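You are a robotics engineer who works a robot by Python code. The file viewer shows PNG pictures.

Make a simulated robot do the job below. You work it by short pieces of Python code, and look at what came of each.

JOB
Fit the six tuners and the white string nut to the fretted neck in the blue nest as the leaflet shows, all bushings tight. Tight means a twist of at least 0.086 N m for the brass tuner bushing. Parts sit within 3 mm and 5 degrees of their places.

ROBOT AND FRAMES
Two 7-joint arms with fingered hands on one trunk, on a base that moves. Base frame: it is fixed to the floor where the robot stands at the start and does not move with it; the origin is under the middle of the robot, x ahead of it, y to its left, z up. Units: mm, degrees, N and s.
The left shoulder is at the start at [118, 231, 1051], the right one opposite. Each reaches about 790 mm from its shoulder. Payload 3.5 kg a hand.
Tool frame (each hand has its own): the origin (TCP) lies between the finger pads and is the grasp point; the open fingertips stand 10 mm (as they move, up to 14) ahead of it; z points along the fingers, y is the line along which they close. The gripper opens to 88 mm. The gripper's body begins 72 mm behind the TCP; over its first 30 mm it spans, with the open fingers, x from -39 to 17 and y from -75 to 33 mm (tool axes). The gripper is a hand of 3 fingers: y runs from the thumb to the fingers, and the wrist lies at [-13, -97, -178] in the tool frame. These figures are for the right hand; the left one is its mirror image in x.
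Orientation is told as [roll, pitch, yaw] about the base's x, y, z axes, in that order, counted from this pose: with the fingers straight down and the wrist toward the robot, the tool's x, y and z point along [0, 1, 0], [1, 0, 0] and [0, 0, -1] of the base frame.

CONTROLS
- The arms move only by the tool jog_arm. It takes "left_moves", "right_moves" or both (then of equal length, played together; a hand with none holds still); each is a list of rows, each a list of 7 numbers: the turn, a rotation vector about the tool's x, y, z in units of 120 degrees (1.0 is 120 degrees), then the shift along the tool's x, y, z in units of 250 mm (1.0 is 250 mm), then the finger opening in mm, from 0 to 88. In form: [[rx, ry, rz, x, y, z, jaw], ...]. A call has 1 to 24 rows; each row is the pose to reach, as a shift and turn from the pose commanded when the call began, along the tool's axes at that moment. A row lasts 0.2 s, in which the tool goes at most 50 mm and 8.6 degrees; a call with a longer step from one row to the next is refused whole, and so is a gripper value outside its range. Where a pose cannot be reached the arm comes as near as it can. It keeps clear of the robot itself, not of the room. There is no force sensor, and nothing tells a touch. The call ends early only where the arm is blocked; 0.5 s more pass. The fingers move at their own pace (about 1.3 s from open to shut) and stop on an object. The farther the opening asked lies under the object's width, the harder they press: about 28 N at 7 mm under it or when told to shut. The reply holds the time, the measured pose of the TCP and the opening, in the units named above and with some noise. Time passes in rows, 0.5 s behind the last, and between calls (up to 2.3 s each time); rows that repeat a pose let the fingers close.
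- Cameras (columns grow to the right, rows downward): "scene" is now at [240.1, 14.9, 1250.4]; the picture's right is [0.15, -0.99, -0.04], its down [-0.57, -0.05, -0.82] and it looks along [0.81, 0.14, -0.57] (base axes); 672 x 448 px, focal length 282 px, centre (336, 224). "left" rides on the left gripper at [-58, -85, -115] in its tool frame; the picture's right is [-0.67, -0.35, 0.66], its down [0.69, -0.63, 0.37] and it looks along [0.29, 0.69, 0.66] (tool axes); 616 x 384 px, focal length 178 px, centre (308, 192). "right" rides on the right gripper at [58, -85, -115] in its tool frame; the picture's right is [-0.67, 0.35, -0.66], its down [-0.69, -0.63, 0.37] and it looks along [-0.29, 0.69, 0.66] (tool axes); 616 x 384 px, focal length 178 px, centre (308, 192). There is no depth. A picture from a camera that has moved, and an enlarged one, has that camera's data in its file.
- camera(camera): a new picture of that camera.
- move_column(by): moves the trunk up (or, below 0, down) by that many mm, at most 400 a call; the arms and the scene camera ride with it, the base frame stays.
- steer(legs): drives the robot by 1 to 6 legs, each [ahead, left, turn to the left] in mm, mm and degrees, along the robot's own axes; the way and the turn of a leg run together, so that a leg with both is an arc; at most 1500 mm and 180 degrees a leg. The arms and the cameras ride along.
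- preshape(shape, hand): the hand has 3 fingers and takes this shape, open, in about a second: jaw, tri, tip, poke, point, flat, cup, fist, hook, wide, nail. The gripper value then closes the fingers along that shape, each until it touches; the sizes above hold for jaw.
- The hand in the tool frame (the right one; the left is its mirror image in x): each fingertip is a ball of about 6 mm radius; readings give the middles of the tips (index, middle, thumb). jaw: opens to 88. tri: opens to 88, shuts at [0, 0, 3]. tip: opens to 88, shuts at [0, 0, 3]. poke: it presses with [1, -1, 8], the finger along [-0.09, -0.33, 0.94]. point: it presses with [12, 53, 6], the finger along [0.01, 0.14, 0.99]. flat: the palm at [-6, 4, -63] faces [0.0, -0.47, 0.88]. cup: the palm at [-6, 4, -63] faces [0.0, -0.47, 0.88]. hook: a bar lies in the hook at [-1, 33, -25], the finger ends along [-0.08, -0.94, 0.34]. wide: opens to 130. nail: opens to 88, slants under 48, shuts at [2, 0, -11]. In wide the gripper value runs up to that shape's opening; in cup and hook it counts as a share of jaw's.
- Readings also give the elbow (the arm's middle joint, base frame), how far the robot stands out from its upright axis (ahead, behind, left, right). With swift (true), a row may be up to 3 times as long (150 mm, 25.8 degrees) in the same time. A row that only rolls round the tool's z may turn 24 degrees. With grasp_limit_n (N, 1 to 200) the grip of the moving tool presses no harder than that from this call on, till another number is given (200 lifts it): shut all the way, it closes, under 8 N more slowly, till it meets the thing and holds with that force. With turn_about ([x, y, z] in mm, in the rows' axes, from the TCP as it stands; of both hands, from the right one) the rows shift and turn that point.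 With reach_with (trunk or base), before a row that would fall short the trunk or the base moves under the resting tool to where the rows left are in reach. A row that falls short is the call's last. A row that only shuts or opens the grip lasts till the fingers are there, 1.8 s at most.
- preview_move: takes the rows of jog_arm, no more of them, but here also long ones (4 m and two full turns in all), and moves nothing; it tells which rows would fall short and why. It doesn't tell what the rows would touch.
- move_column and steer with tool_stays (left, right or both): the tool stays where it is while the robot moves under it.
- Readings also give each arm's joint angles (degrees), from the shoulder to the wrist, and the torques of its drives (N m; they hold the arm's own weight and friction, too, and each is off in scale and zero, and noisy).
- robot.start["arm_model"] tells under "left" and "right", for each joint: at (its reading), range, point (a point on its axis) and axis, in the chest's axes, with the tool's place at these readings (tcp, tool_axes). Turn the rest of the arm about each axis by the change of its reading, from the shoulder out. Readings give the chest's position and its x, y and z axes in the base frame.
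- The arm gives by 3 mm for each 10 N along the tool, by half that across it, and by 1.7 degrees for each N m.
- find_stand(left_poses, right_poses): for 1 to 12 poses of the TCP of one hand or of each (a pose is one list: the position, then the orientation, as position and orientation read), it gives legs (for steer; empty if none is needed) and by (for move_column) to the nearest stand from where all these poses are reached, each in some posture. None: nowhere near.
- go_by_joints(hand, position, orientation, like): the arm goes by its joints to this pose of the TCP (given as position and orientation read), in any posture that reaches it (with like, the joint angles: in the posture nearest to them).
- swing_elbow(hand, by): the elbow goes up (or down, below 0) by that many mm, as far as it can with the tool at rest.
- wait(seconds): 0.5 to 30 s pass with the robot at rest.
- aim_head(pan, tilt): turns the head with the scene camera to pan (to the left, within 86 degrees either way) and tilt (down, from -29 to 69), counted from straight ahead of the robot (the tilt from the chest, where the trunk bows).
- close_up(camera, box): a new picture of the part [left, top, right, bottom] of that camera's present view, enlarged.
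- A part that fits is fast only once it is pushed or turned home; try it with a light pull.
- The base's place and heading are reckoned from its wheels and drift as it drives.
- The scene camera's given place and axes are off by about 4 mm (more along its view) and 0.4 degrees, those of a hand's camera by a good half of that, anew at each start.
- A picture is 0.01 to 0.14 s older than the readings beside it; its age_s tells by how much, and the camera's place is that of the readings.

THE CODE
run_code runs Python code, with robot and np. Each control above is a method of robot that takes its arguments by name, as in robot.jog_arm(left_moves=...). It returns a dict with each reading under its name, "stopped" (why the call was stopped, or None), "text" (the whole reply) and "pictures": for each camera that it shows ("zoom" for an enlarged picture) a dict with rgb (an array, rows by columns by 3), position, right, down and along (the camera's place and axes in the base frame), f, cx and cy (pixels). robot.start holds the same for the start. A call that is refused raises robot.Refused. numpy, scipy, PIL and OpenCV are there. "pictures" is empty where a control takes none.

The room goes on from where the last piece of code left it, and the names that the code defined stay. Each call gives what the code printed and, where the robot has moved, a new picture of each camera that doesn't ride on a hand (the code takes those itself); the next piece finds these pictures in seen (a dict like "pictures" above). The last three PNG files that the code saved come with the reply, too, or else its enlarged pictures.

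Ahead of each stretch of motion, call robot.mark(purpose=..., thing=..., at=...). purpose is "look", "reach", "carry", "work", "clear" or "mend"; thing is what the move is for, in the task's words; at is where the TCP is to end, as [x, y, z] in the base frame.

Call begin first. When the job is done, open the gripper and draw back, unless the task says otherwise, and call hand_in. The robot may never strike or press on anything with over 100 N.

Request:
begin()

```text
The code runs in /workdir/runs/start0.
time: 0.0
left_position: [441.9, 230.4, 1145.3]
left_orientation: [-0.2, 0.1, 0.0]
left_opening: 87.7
left_shape: jaw
left_fingertips: [[-4.5, 48.6, 1.5], [9.2, 49.9, 3.0], [0.6, -49.6, 1.3]]
left_joint angles: [121.6, 87.8, -49.9, 117.9, 144.7, -127.9, 106.6]
left_joint torques: [7.61, 0.88, 3.44, -2.68, -0.22, 0.08, 0.06]
left_elbow: [250.2, 473.1, 1177.7]
right_position: [450.3, -121.3, 1177.0]
right_orientation: [-0.1, 0.1, 0.1]
right_opening: 87.7
right_shape: jaw
right_fingertips: [[4.9, 49.1, 2.1], [-9.1, 50.9, 2.9], [0.5, -49.9, 1.5]]
right_joint angles: [145.2, 70.0, -72.7, 108.0, -120.2, 121.5, -150.5]
right_joint torques: [10.5, 0.06, 4.49, -3.99, -0.37, -0.38, -0.01]
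right_elbow: [284.9, -389.6, 1248.3]
trunk travel left (down, up): [-125.0, 330.0]
robot x, y, heading: [-1.9, -4.1, 0.0]
stands out: [515.0, 265.0, 541.0, 454.0]
chest position: [59.7, -0.3, 1039.0]
chest axes: [[0.9585, -0.0001, -0.285], [0.0, 1.0, -0.0004], [0.285, 0.0004, 0.9585]]
head pan, tilt: [8.7, 18.6]
at 0 s; pictures: scene
```

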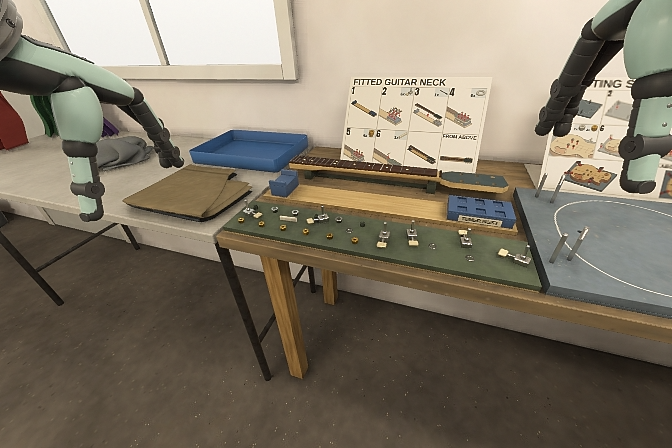

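```python
from PIL import Image
import os
print(robot.start.keys())
p=robot.start['pictures']['scene']
print({k:v for k,v in p.items() if k!='rgb'})
print(robot.start['arm_model'])
def cu(cam,box,name):
    r=robot.close_up(camera=cam,box=box)
    z=r['pictures']['zoom']
    Image.fromarray(z['rgb']).save(name)
    return z
z1=cu('scene',[335,70,500,180],'leaf.png')
print(z1['rgb'].shape,{k:v for k,v in z1.items() if k!='rgb'})
z2=cu('scene',[215,150,390,267],'a.png')
z3=cu('scene',[370,160,550,280],'b.png')
```

```text
dict_keys(['stopped', 'text', 'time', 'left_position', 'left_orientation', 'left_opening', 'left_shape', 'left_fingertips', 'left_joint angles', 'left_joint torques', 'left_elbow', 'right_position', 'right_orientation', 'right_opening', 'right_shape', 'right_fingertips', 'right_joint angles', 'right_joint torques', 'right_elbow', 'trunk travel left (down, up)', 'robot x, y, heading', 'stands out', 'chest position', 'chest axes', 'head pan, tilt', 'pictures', 'arm_model'])
{'position': array([ 240.1,   14.9, 1250.4]), 'right': array([ 0.1454, -0.9885, -0.0428]), 'down': array([-0.5724, -0.0488, -0.8185]), 'along': array([ 0.807 ,  0.1435, -0.5729]), 'f': 282.3, 'cx': 336.0, 'cy': 224.0, 'age_s': 0.035}
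{'left': {'at': [121.57, 87.84, -49.91, 117.92, 144.74, -127.92, 106.63], 'range': [[-66.0, 170.0], [-23.0, 147.0], [-147.0, 147.0], [2.0, 144.0], [-164.0, 164.0], [-164.0, 164.0], [-172.0, 172.0]], 'point': [[35.9, 172.6, 0.5], [52.7, 231.0, 29.5], [78.1, 307.8, 69.8], [145.2, 472.0, 187.3], [166.2, 408.6, 256.1], [187.9, 242.5, 354.8], [232.2, 242.5, 322.2]], 'axis': [[0.0012, -0.9552, -0.2959], [-0.5265, -0.2522, 0.8119], [-0.2806, -0.8499, -0.446], [0.9196, -0.105, -0.3785], [-0.1114, 0.8542, -0.5079], [-0.8943, 0.247, -0.3732], [-0.8062, -0.0001, 0.5916]], 'slides': [False, False, False, False, False, False, False], 'tcp': [331.9, 229.8, 212.4], 'tool_axes': [[-0.0006, 1.0, -0.0008], [0.9577, 0.0008, 0.2879], [0.2879, -0.0005, -0.9577]]}, 'right': {'at': [145.16, 70.04, -72.75, 108.0, -120.22, 121.51, -150.51], 'range': [[-66.0, 170.0], [-23.0, 147.0], [-147.0, 147.0], [2.0, 144.0], [-164.0, 164.0], [-164.0, 164.0], [-172.0, 172.0]], 'point': [[35.9, -173.5, 0.3], [47.2, -230.1, 35.0], [78.1, -285.7, 99.1], [155.8, -392.7, 265.8], [173.6, -316.9, 321.8], [188.0, -134.7, 388.1], [232.4, -134.7, 355.5]], 'axis': [[-0.001, -0.9555, 0.2951], [0.8227, -0.1685, -0.5429], [0.3425, -0.6153, 0.71], [-0.9203, -0.0675, 0.3854], [0.0741, 0.9371, 0.341], [0.1507, 0.7544, -0.6389], [0.8059, 0.0005, -0.5921]], 'slides': [False, False, False, False, False, False, False], 'tcp': [331.9, -121.9, 245.6], 'tool_axes': [[0.0, 1.0, 0.0009], [0.9578, -0.0003, 0.2873], [0.2873, 0.0009, -0.9579]]}}
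(448, 672, 3) {'position': array([ 240.1,   14.9, 1250.4]), 'right': array([ 0.1454, -0.9885, -0.0428]), 'down': array([-0.5724, -0.0488, -0.8185]), 'along': array([ 0.807 ,  0.1435, -0.5729]), 'f': 1149.7, 'cx': 4.1, 'cy': 627.2, 'age_s': 0.035}
at 0 s; pictures: leaf.png, a.png, b.png
```

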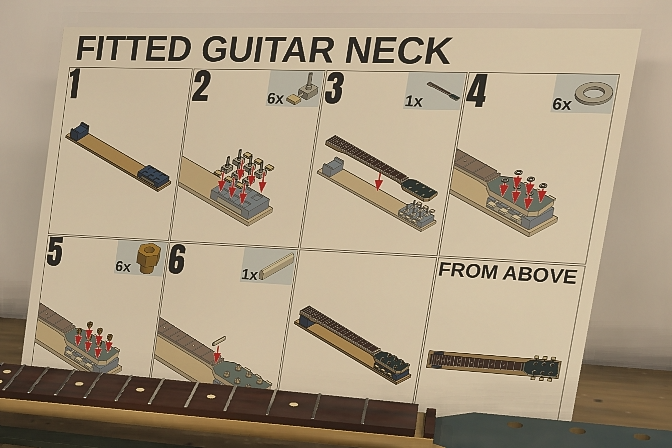

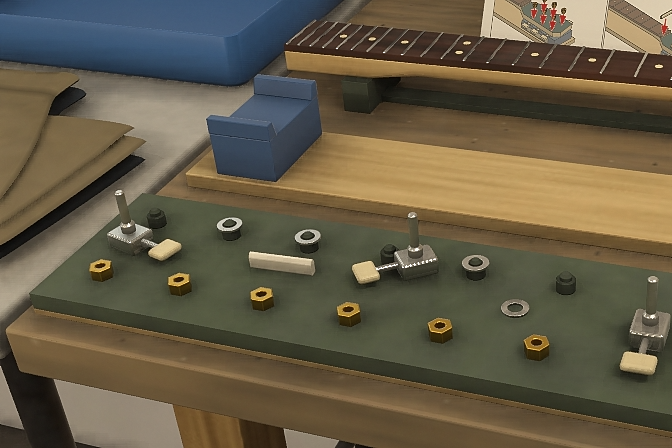

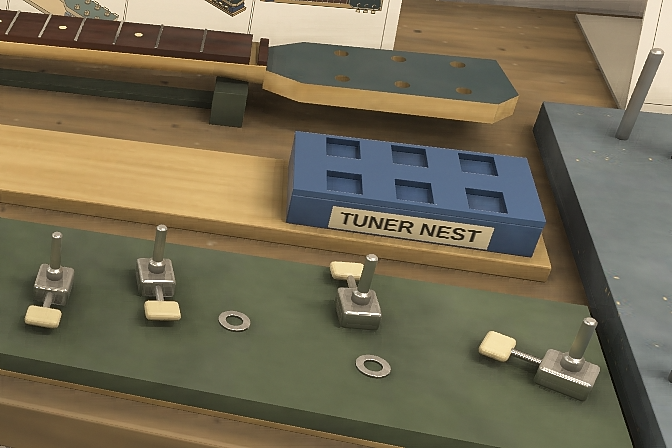

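```python
def cubig(cam,box,name,s=2):
    r=robot.close_up(camera=cam,box=box)
    z=r['pictures']['zoom']
    im=Image.fromarray(z['rgb']); im=im.resize((im.width*s,im.height*s),Image.LANCZOS); im.save(name)
    return z
z=cubig('scene',[345,84,420,134],'l1.png')
z=cubig('scene',[410,84,490,137],'l2.png')
z=cubig('scene',[340,122,415,172],'l3.png')
```

```text
at 0 s; pictures: l1.png, l2.png, l3.png
```

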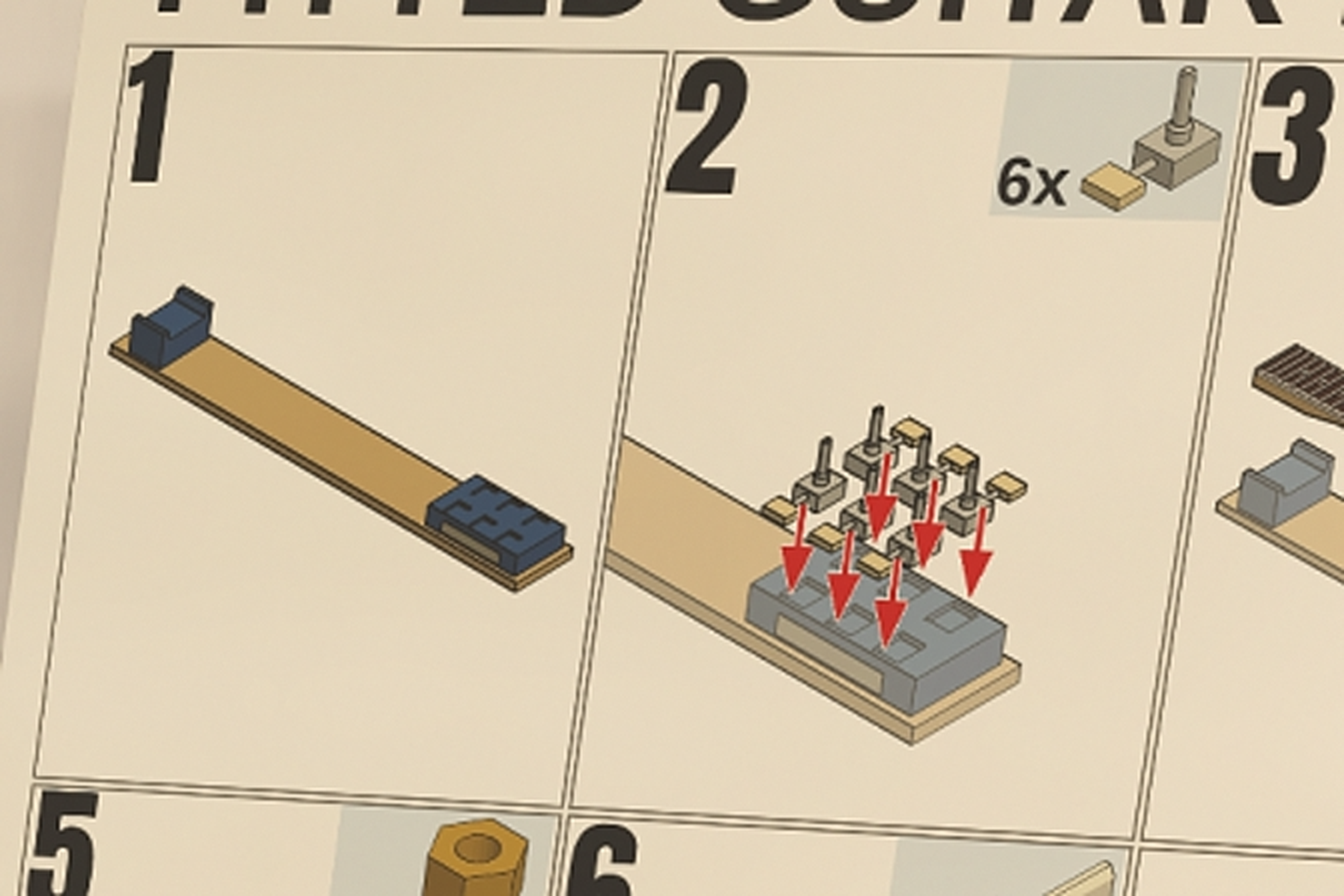

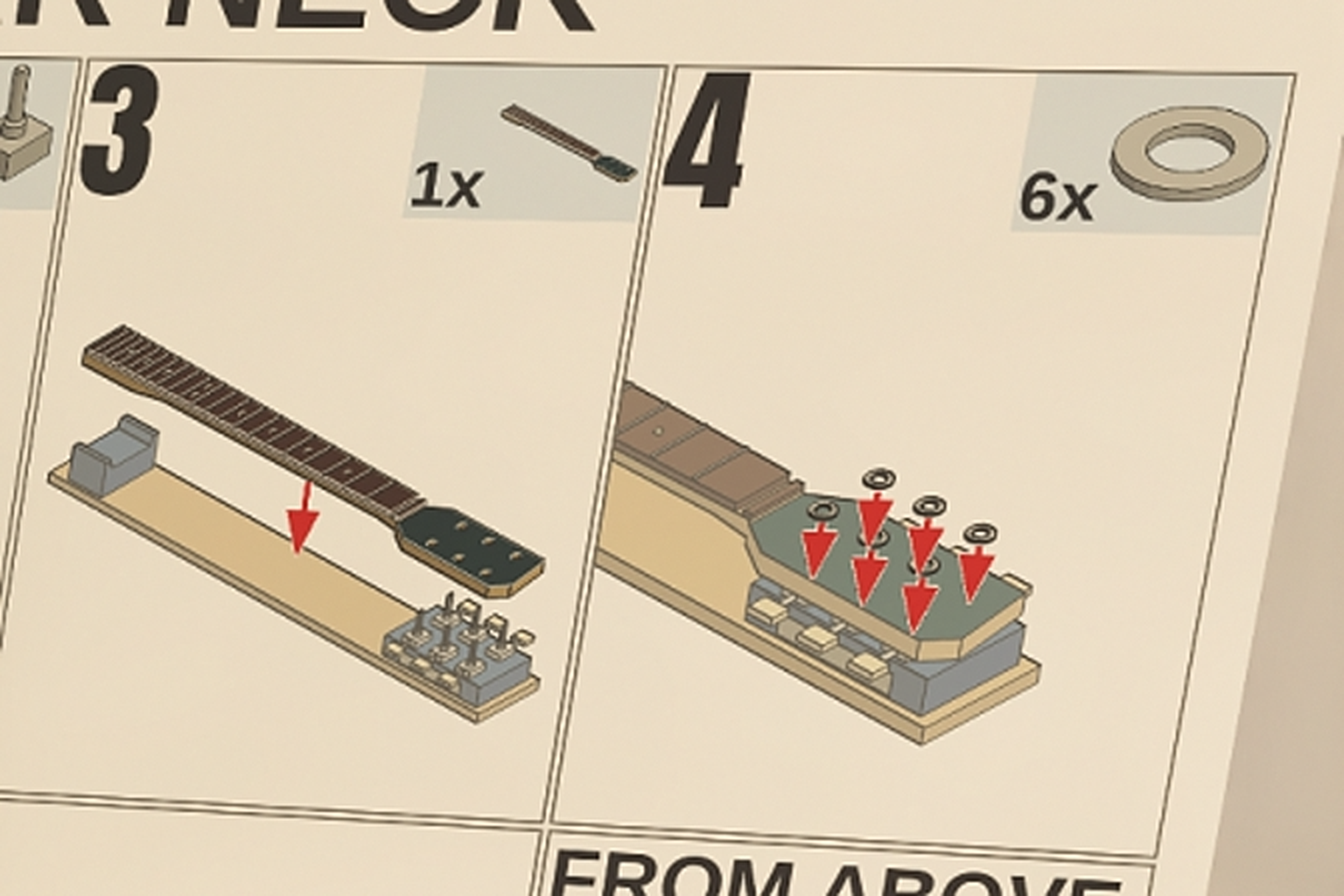

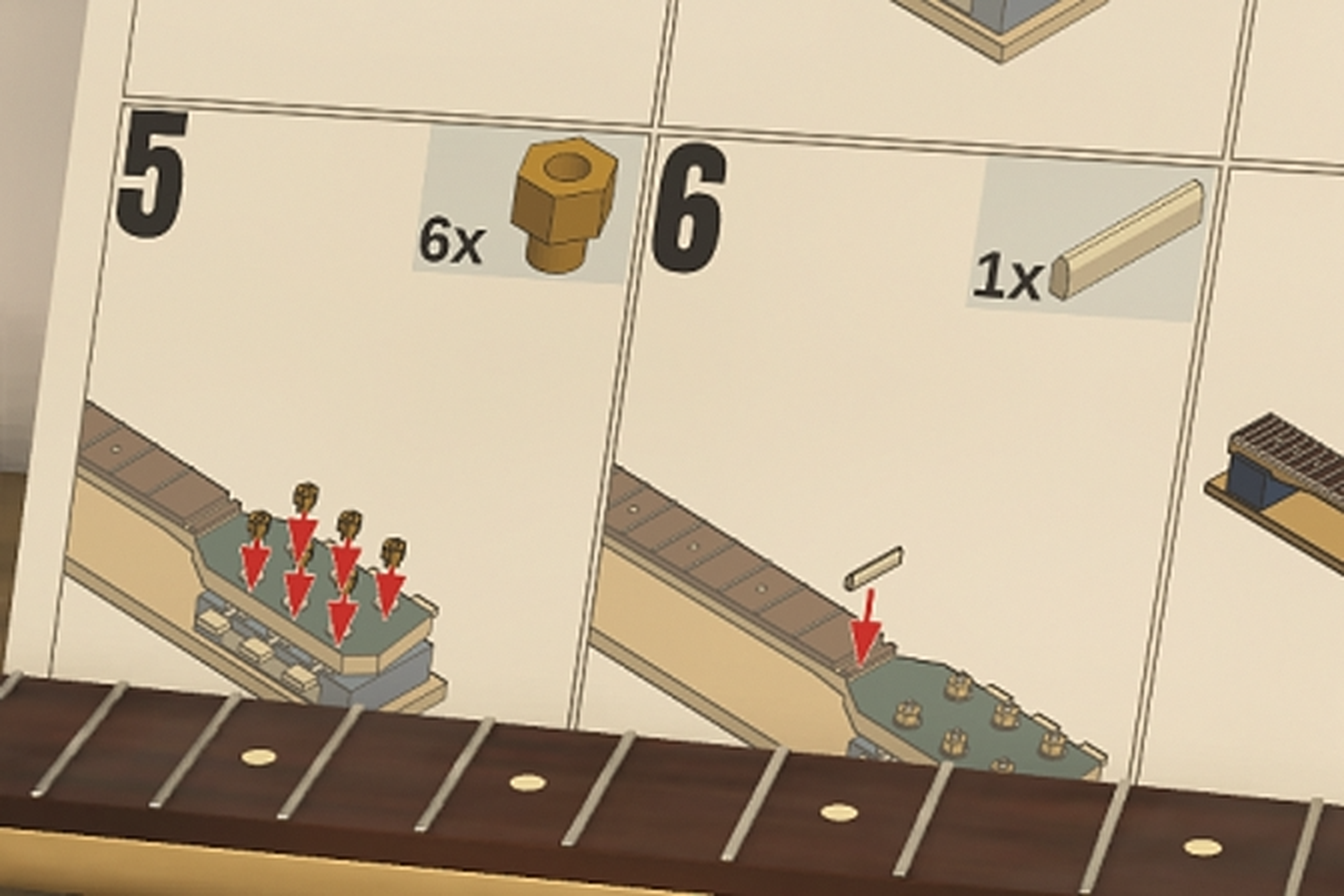

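```python
z=cubig('scene',[405,125,485,178],'l4.png')
z=cubig('scene',[235,185,345,258],'l5.png')
z=cubig('scene',[430,165,540,238],'l6.png')
```

```text
at 0 s; pictures: l4.png, l5.png, l6.png
```

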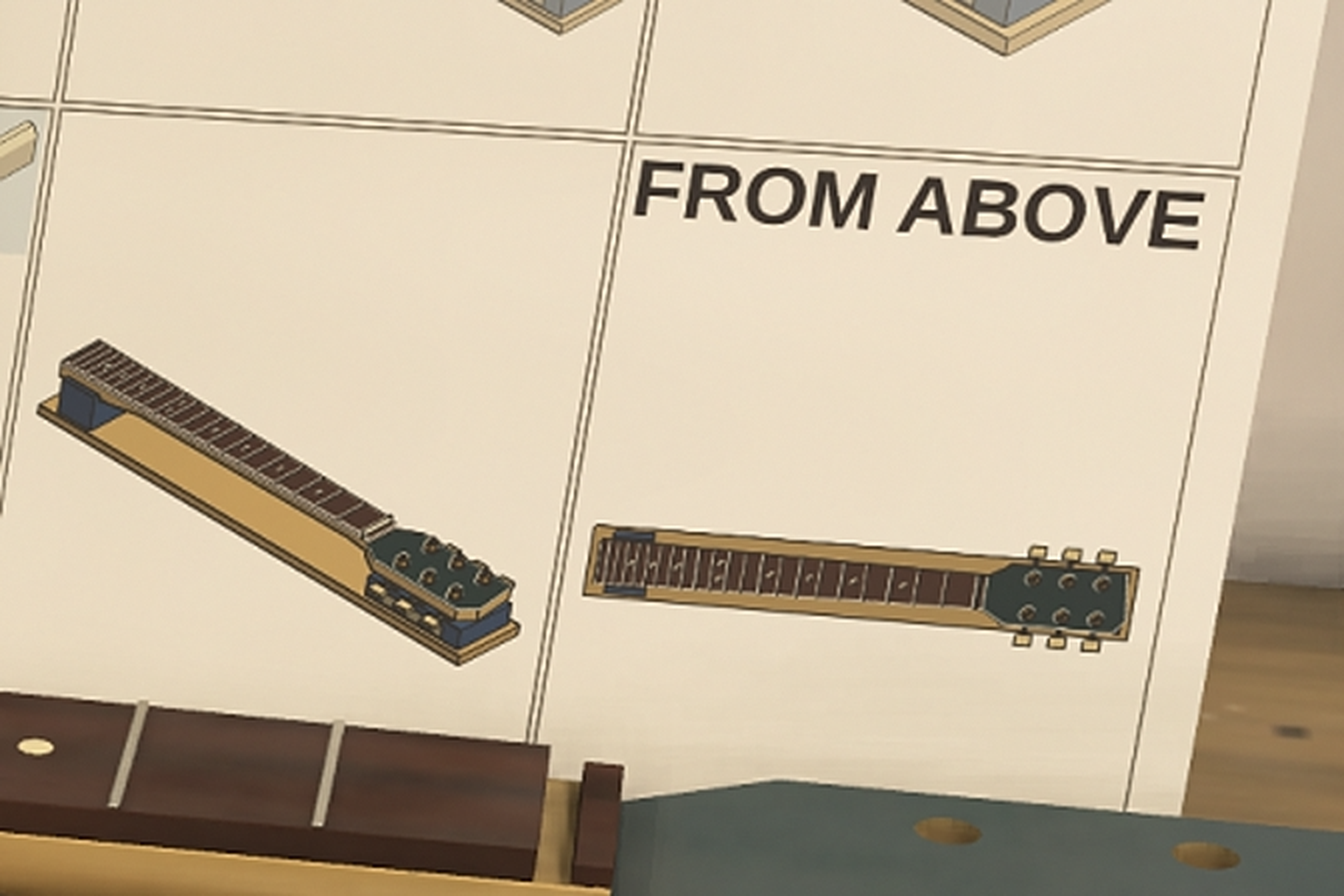

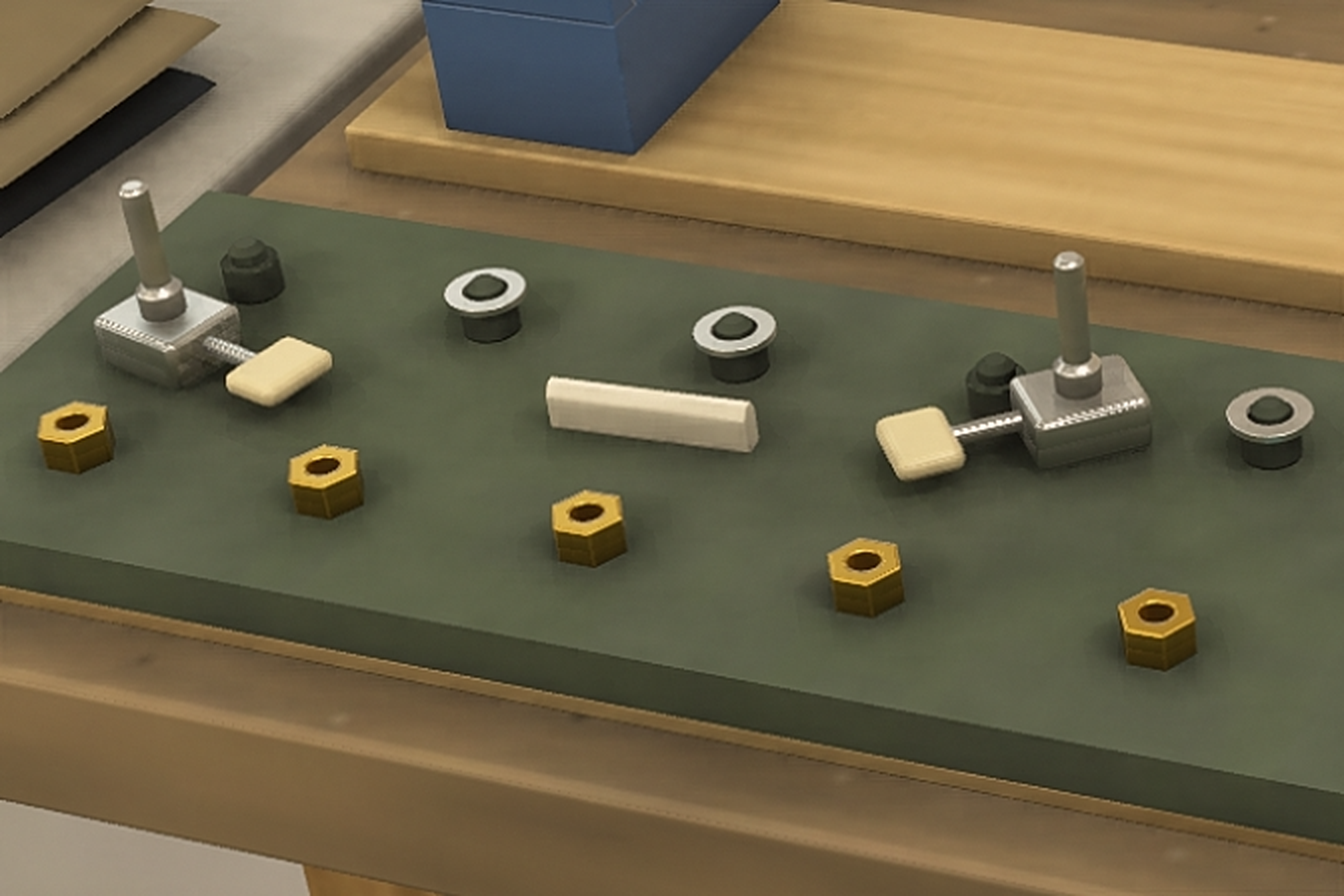

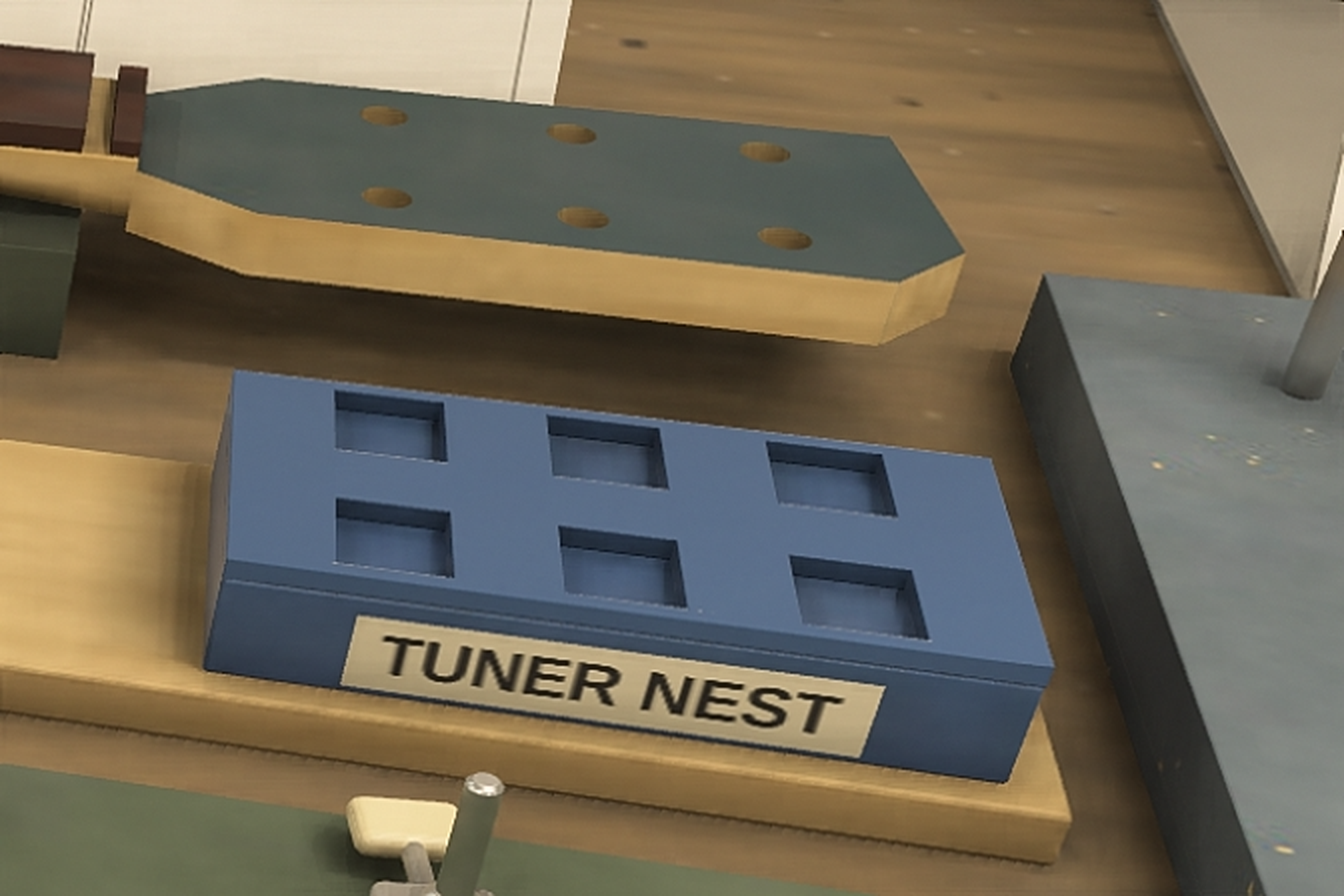

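```python
L0=robot.camera(camera='left')['pictures']['left']
R0=robot.camera(camera='right')['pictures']['right']
for n,p in (('L0',L0),('R0',R0)):
    im=Image.fromarray(p['rgb']); im.resize((im.width*2,im.height*2),Image.LANCZOS).save(n+'.png')
    print({k:v for k,v in p.items() if k!='rgb'})
```

```text
{'position': array([ 358. ,  173.2, 1257.8]), 'right': array([-0.3479, -0.6714, -0.6544]), 'down': array([-0.6299,  0.6843, -0.3673]), 'along': array([ 0.6945,  0.2844, -0.661 ]), 'f': 178.3, 'cx': 308.0, 'cy': 192.0, 'age_s': 0.037}
{'position': array([ 366.8,  -62.5, 1290.6]), 'right': array([ 0.35  , -0.6695,  0.6551]), 'down': array([-0.6303, -0.6857, -0.364 ]), 'along': array([ 0.6929, -0.2855, -0.662 ]), 'f': 178.3, 'cx': 308.0, 'cy': 192.0, 'age_s': 0.04}
at 0 s; pictures: L0.png, R0.png
```

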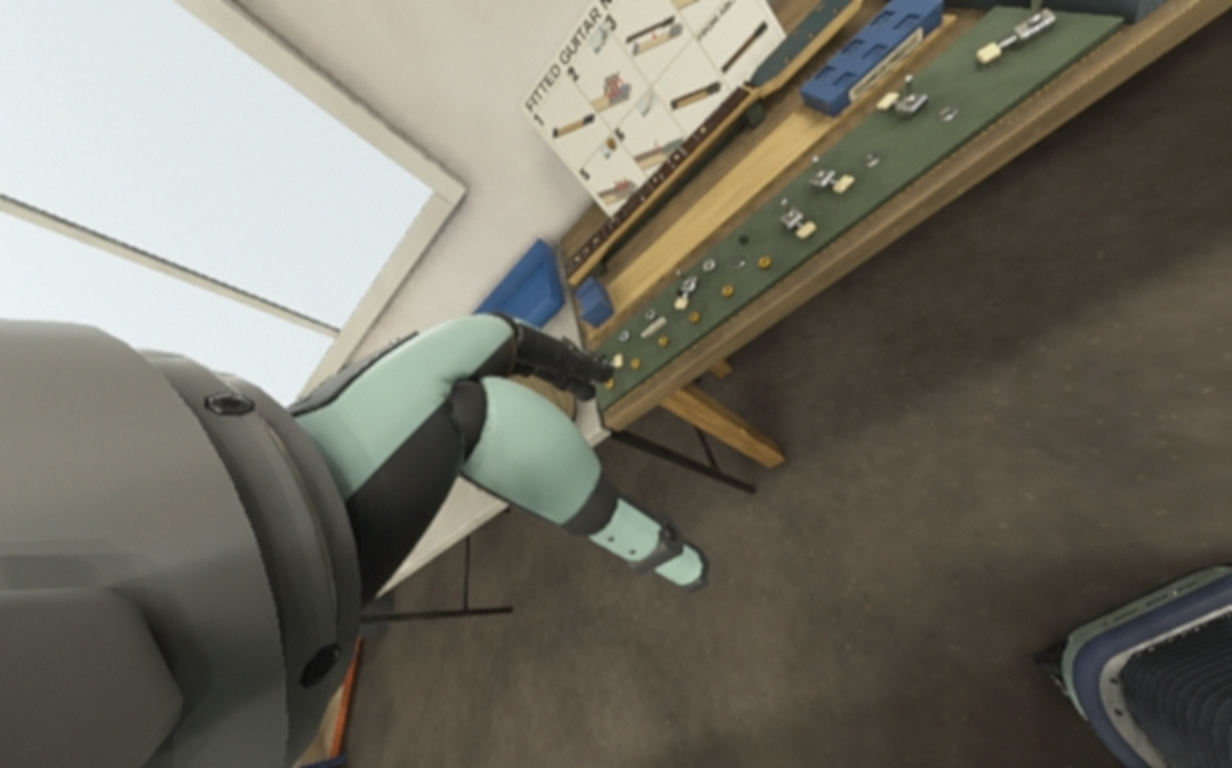

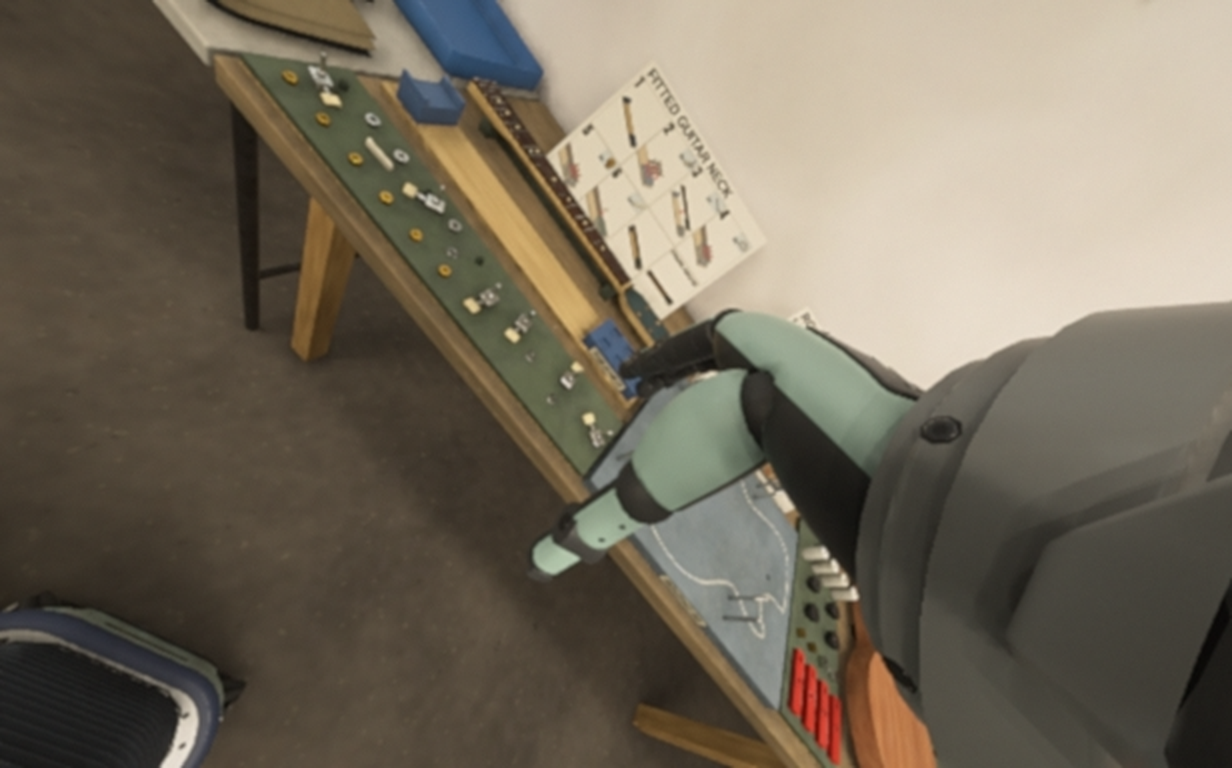

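```python
import pickle, cv2
from scipy.spatial.transform import Rotation as Rot
from scipy.optimize import least_squares
def ray(p,u,v):
    d=np.array(p['along'])+np.array(p['right'])*(u-p['cx'])/p['f']+np.array(p['down'])*(v-p['cy'])/p['f']
    return np.array(p['position'],float),d/np.linalg.norm(d)
def proj(p,X):
    d=np.asarray(X,float)-p['position']
    z=d@p['along']
    return np.stack([p['cx']+p['f']*(d@p['right'])/z,p['cy']+p['f']*(d@p['down'])/z],-1)
def onz(p,u,v,z):
    o,d=ray(p,u,v); return o+d*(z-o[2])/d[2]
def tri(obs):
    A=np.zeros((3,3));b=np.zeros(3)
    rs=[ray(*o) for o in obs]
    for o,d in rs:
        M=np.eye(3)-np.outer(d,d);A+=M;b+=M@o
    X=np.linalg.solve(A,b)
    return X,[round(float(np.linalg.norm(np.cross(X-o,d))),2) for o,d in rs]
def zoom(cam,box,name=None,s=2):
    z=robot.close_up(camera=cam,box=[float(b) for b in box])['pictures']['zoom']
    if name: show(z,name,s)
    return z
def show(z,name,s=2):
    im=Image.fromarray(z['rgb']); im=im.resize((int(im.width*s),int(im.height*s)),Image.BICUBIC); im.save(name)
zl=zoom('left',[290,100,420,200],'zl.png')
zr=zoom('right',[125,20,275,150],'zr.png')
zs=zoom('scene',[225,185,375,285],'zs.png')
print(zl['rgb'].shape,zr['rgb'].shape,zl['f'],zr['f'])
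def blobs(z,kind='brass'):
    hsv=cv2.cvtColor(z['rgb'],cv2.COLOR_RGB2HSV)
    m=((hsv[...,0]>12)&(hsv[...,0]<30)&(hsv[...,1]>150)&(hsv[...,2]>60)).astype(np.uint8)
    n,l,st,c=cv2.connectedComponentsWithStats(m)
    return [(c[i].round(1),st[i,4]) for i in range(1,n) if st[i,4]>30]
for z in (zl,zr,zs): print(blobs(z))
```

```text
(384, 616, 3) (384, 616, 3) 684.5 526.5
[(array([117.4,  69. ]), np.int32(91)), (array([412.5, 119.5]), np.int32(255)), (array([341.6, 174.7]), np.int32(235)), (array([277.2, 225.2]), np.int32(204)), (array([218.3, 271.3]), np.int32(169)), (array([164.7, 313.7]), np.int32(134)), (array([334. , 322.1]), np.int32(178)), (array([321.3, 327.1]), np.int32(163)), (array([115.7, 353.9]), np.int32(95)), (array([258.8, 365.9]), np.int32(43)), (array([239.4, 378.8]), np.int32(130))]
[(array([144.9,  54. ]), np.int32(180)), (array([194.3, 115.7]), np.int32(173)), (array([241.7, 175.2]), np.int32(159)), (array([553.6, 251.1]), np.int32(113)), (array([287.3, 232.4]), np.int32(170)), (array([196.7, 323. ]), np.int32(7828)), (array([331.1, 287.4]), np.int32(162)), (array([595.6, 309.7]), np.int32(34)), (array([373.6, 340.5]), np.int32(159))]
[(array([ 71.8, 159.2]), np.int32(290)), (array([164. , 174.5]), np.int32(256)), (array([260.3, 191.6]), np.int32(271)), (array([362.5, 207.5]), np.int32(263)), (array([467.8, 226.7]), np.int32(328)), (array([581.6, 245. ]), np.int32(311)), (array([227.6, 391.2]), np.int32(11339)), (array([251.7, 345.1]), np.int32(107)), (array([457.9, 414.6]), np.int32(2994)), (array([490.9, 420.3]), np.int32(38))]
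at 0 s; pictures: zl.png, zr.png, zs.png
```

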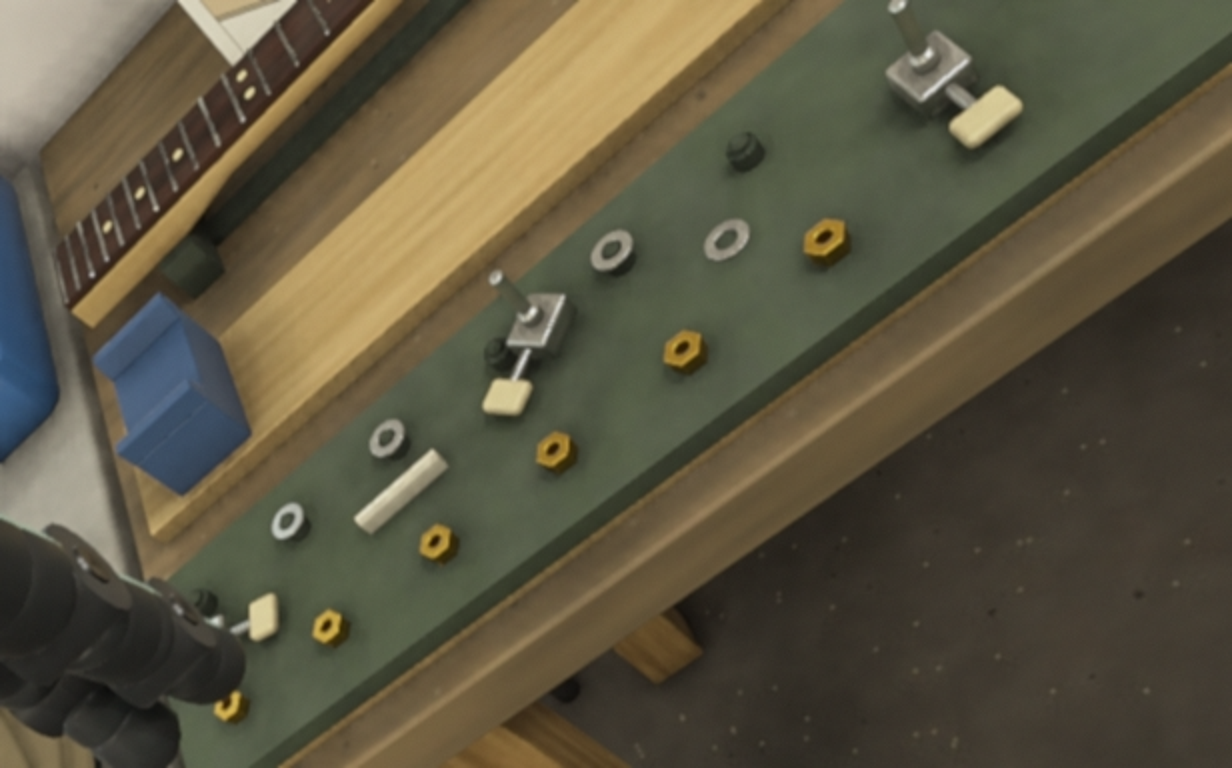

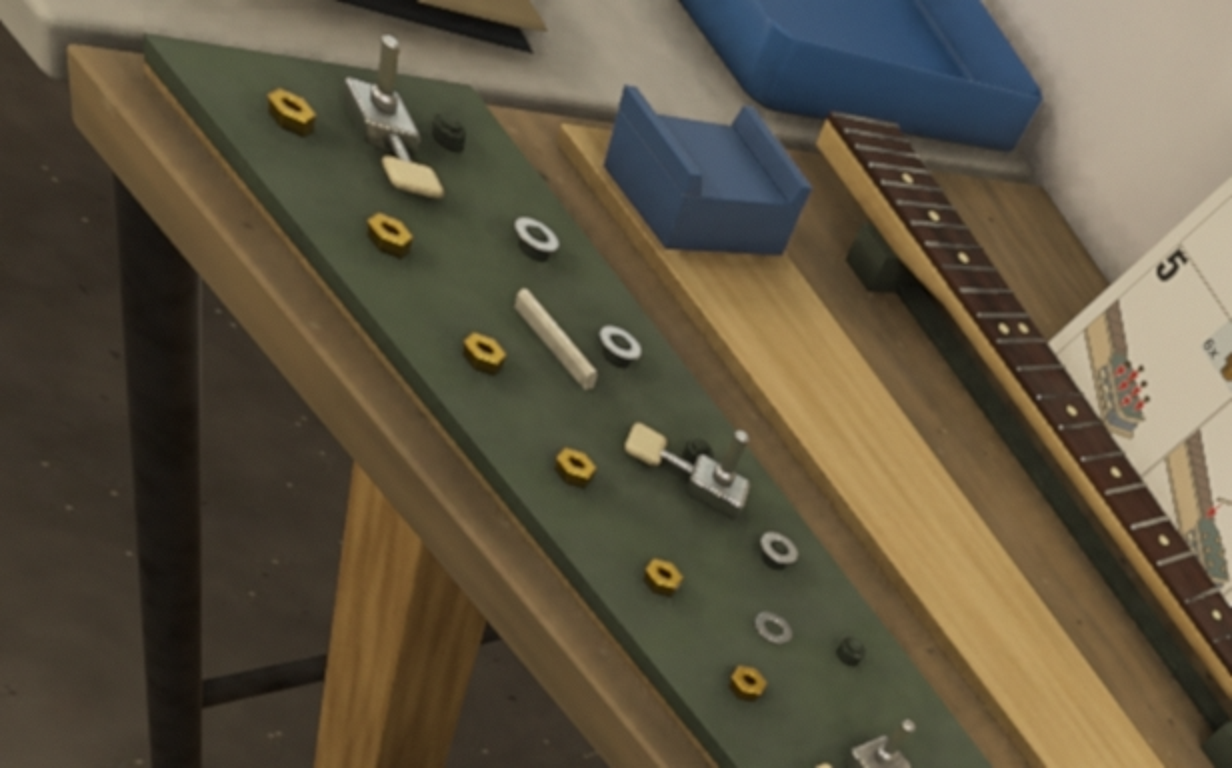

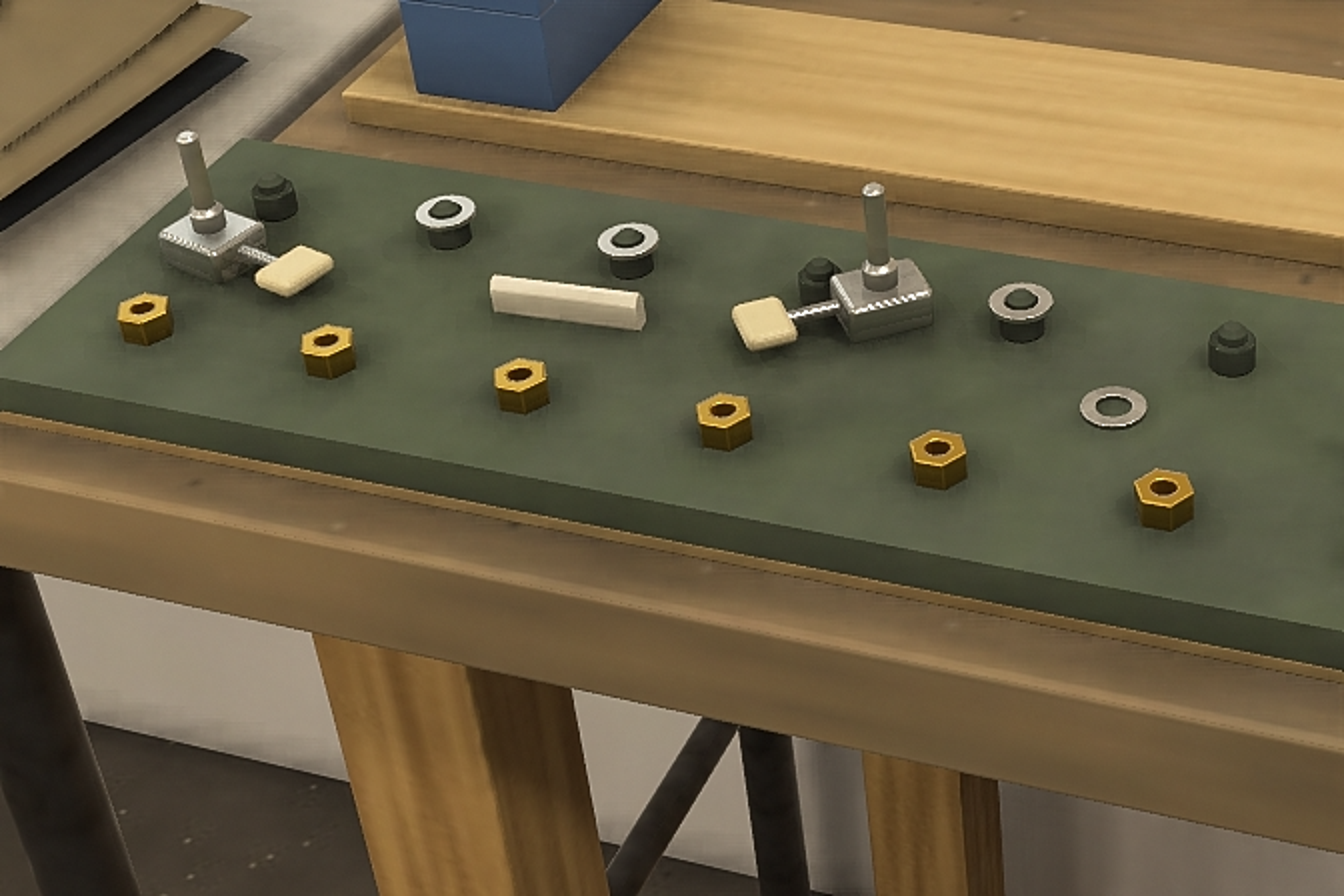

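```python
F={
'b1':[(229,704),(291,104),(144,305)],
'b2':[(328,627),(388,230),(327,338)],
'b3':[(435,541),(483,349),(520,373)],
'b4':[(553,449),(574,463),(723,408)],
'b5':[(683,348),(663,573),(937,447)],
'b6':[(825,236),(748,680),(1164,485)],
'w2':[(288,522),(537,235),(445,209)],
'w3':[(387,438),(620,343),(628,238)],
'w5':[(612,250),(778,548),(1021,299)],
'wf':[(727,240),(773,627),(1113,406)],
'p2':[(496,278),(741,437),(873,189)],
}
for k,v in F.items():
    ob=[(z,a/2,b/2) for z,(a,b) in zip((zl,zr,zs),v)]
    X,e=tri(ob); X2,e2=tri(ob[:2]); print(k,X.round(1),e,X2.round(1),e2)
```

```text
b1 [779.7 350.5 867.6] [1.06, 1.39, 0.66] [780.2 351.2 866.7] [1.18, 1.18]
b2 [768.5 293.  867.4] [1.55, 2.02, 0.87] [769.1 293.8 866.3] [1.73, 1.73]
b3 [757.9 235.3 867.5] [2.06, 2.08, 0.69] [757.7 235.6 867.6] [2.04, 2.04]
b4 [746.5 177.6 868.2] [1.99, 1.95, 0.91] [746.1 177.9 868.6] [1.91, 1.91]
b5 [735.7 119.9 868.2] [1.78, 1.48, 1.03] [734.9 120.2 869.3] [1.53, 1.53]
b6 [724.4  62.1 869. ] [1.93, 1.69, 1.23] [723.6  62.7 870.2] [1.68, 1.68]
w2 [835.  281.6 867.9] [1.62, 2.04, 0.71] [835.6 282.2 867. ] [1.8, 1.8]
w3 [823.2 223.3 868.7] [1.99, 2.09, 0.68] [823.2 223.7 868.6] [2.01, 2.01]
w5 [800.1 107.7 870. ] [2.09, 2.02, 1.16] [799.4 108.2 870.6] [1.97, 1.97]
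wf [766.3  79.2 861.3] [1.87, 1.51, 1.27] [765.2  79.7 862.8] [1.53, 1.53]
p2 [803.7 146.7 900.6] [1.95, 1.94, 0.93] [803.4 147.1 900.8] [1.89, 1.89]
at 0 s; pictures: none, as the robot has not moved
```

```python
zl2=zoom('left',[365,0,485,75],'zl.png')
zr2=zoom('right',[225,135,345,235],'zr.png')
zs2=zoom('scene',[420,160,555,280],'zs.png')
```

```text
at 0 s; pictures: zl.png, zr.png, zs.png
```

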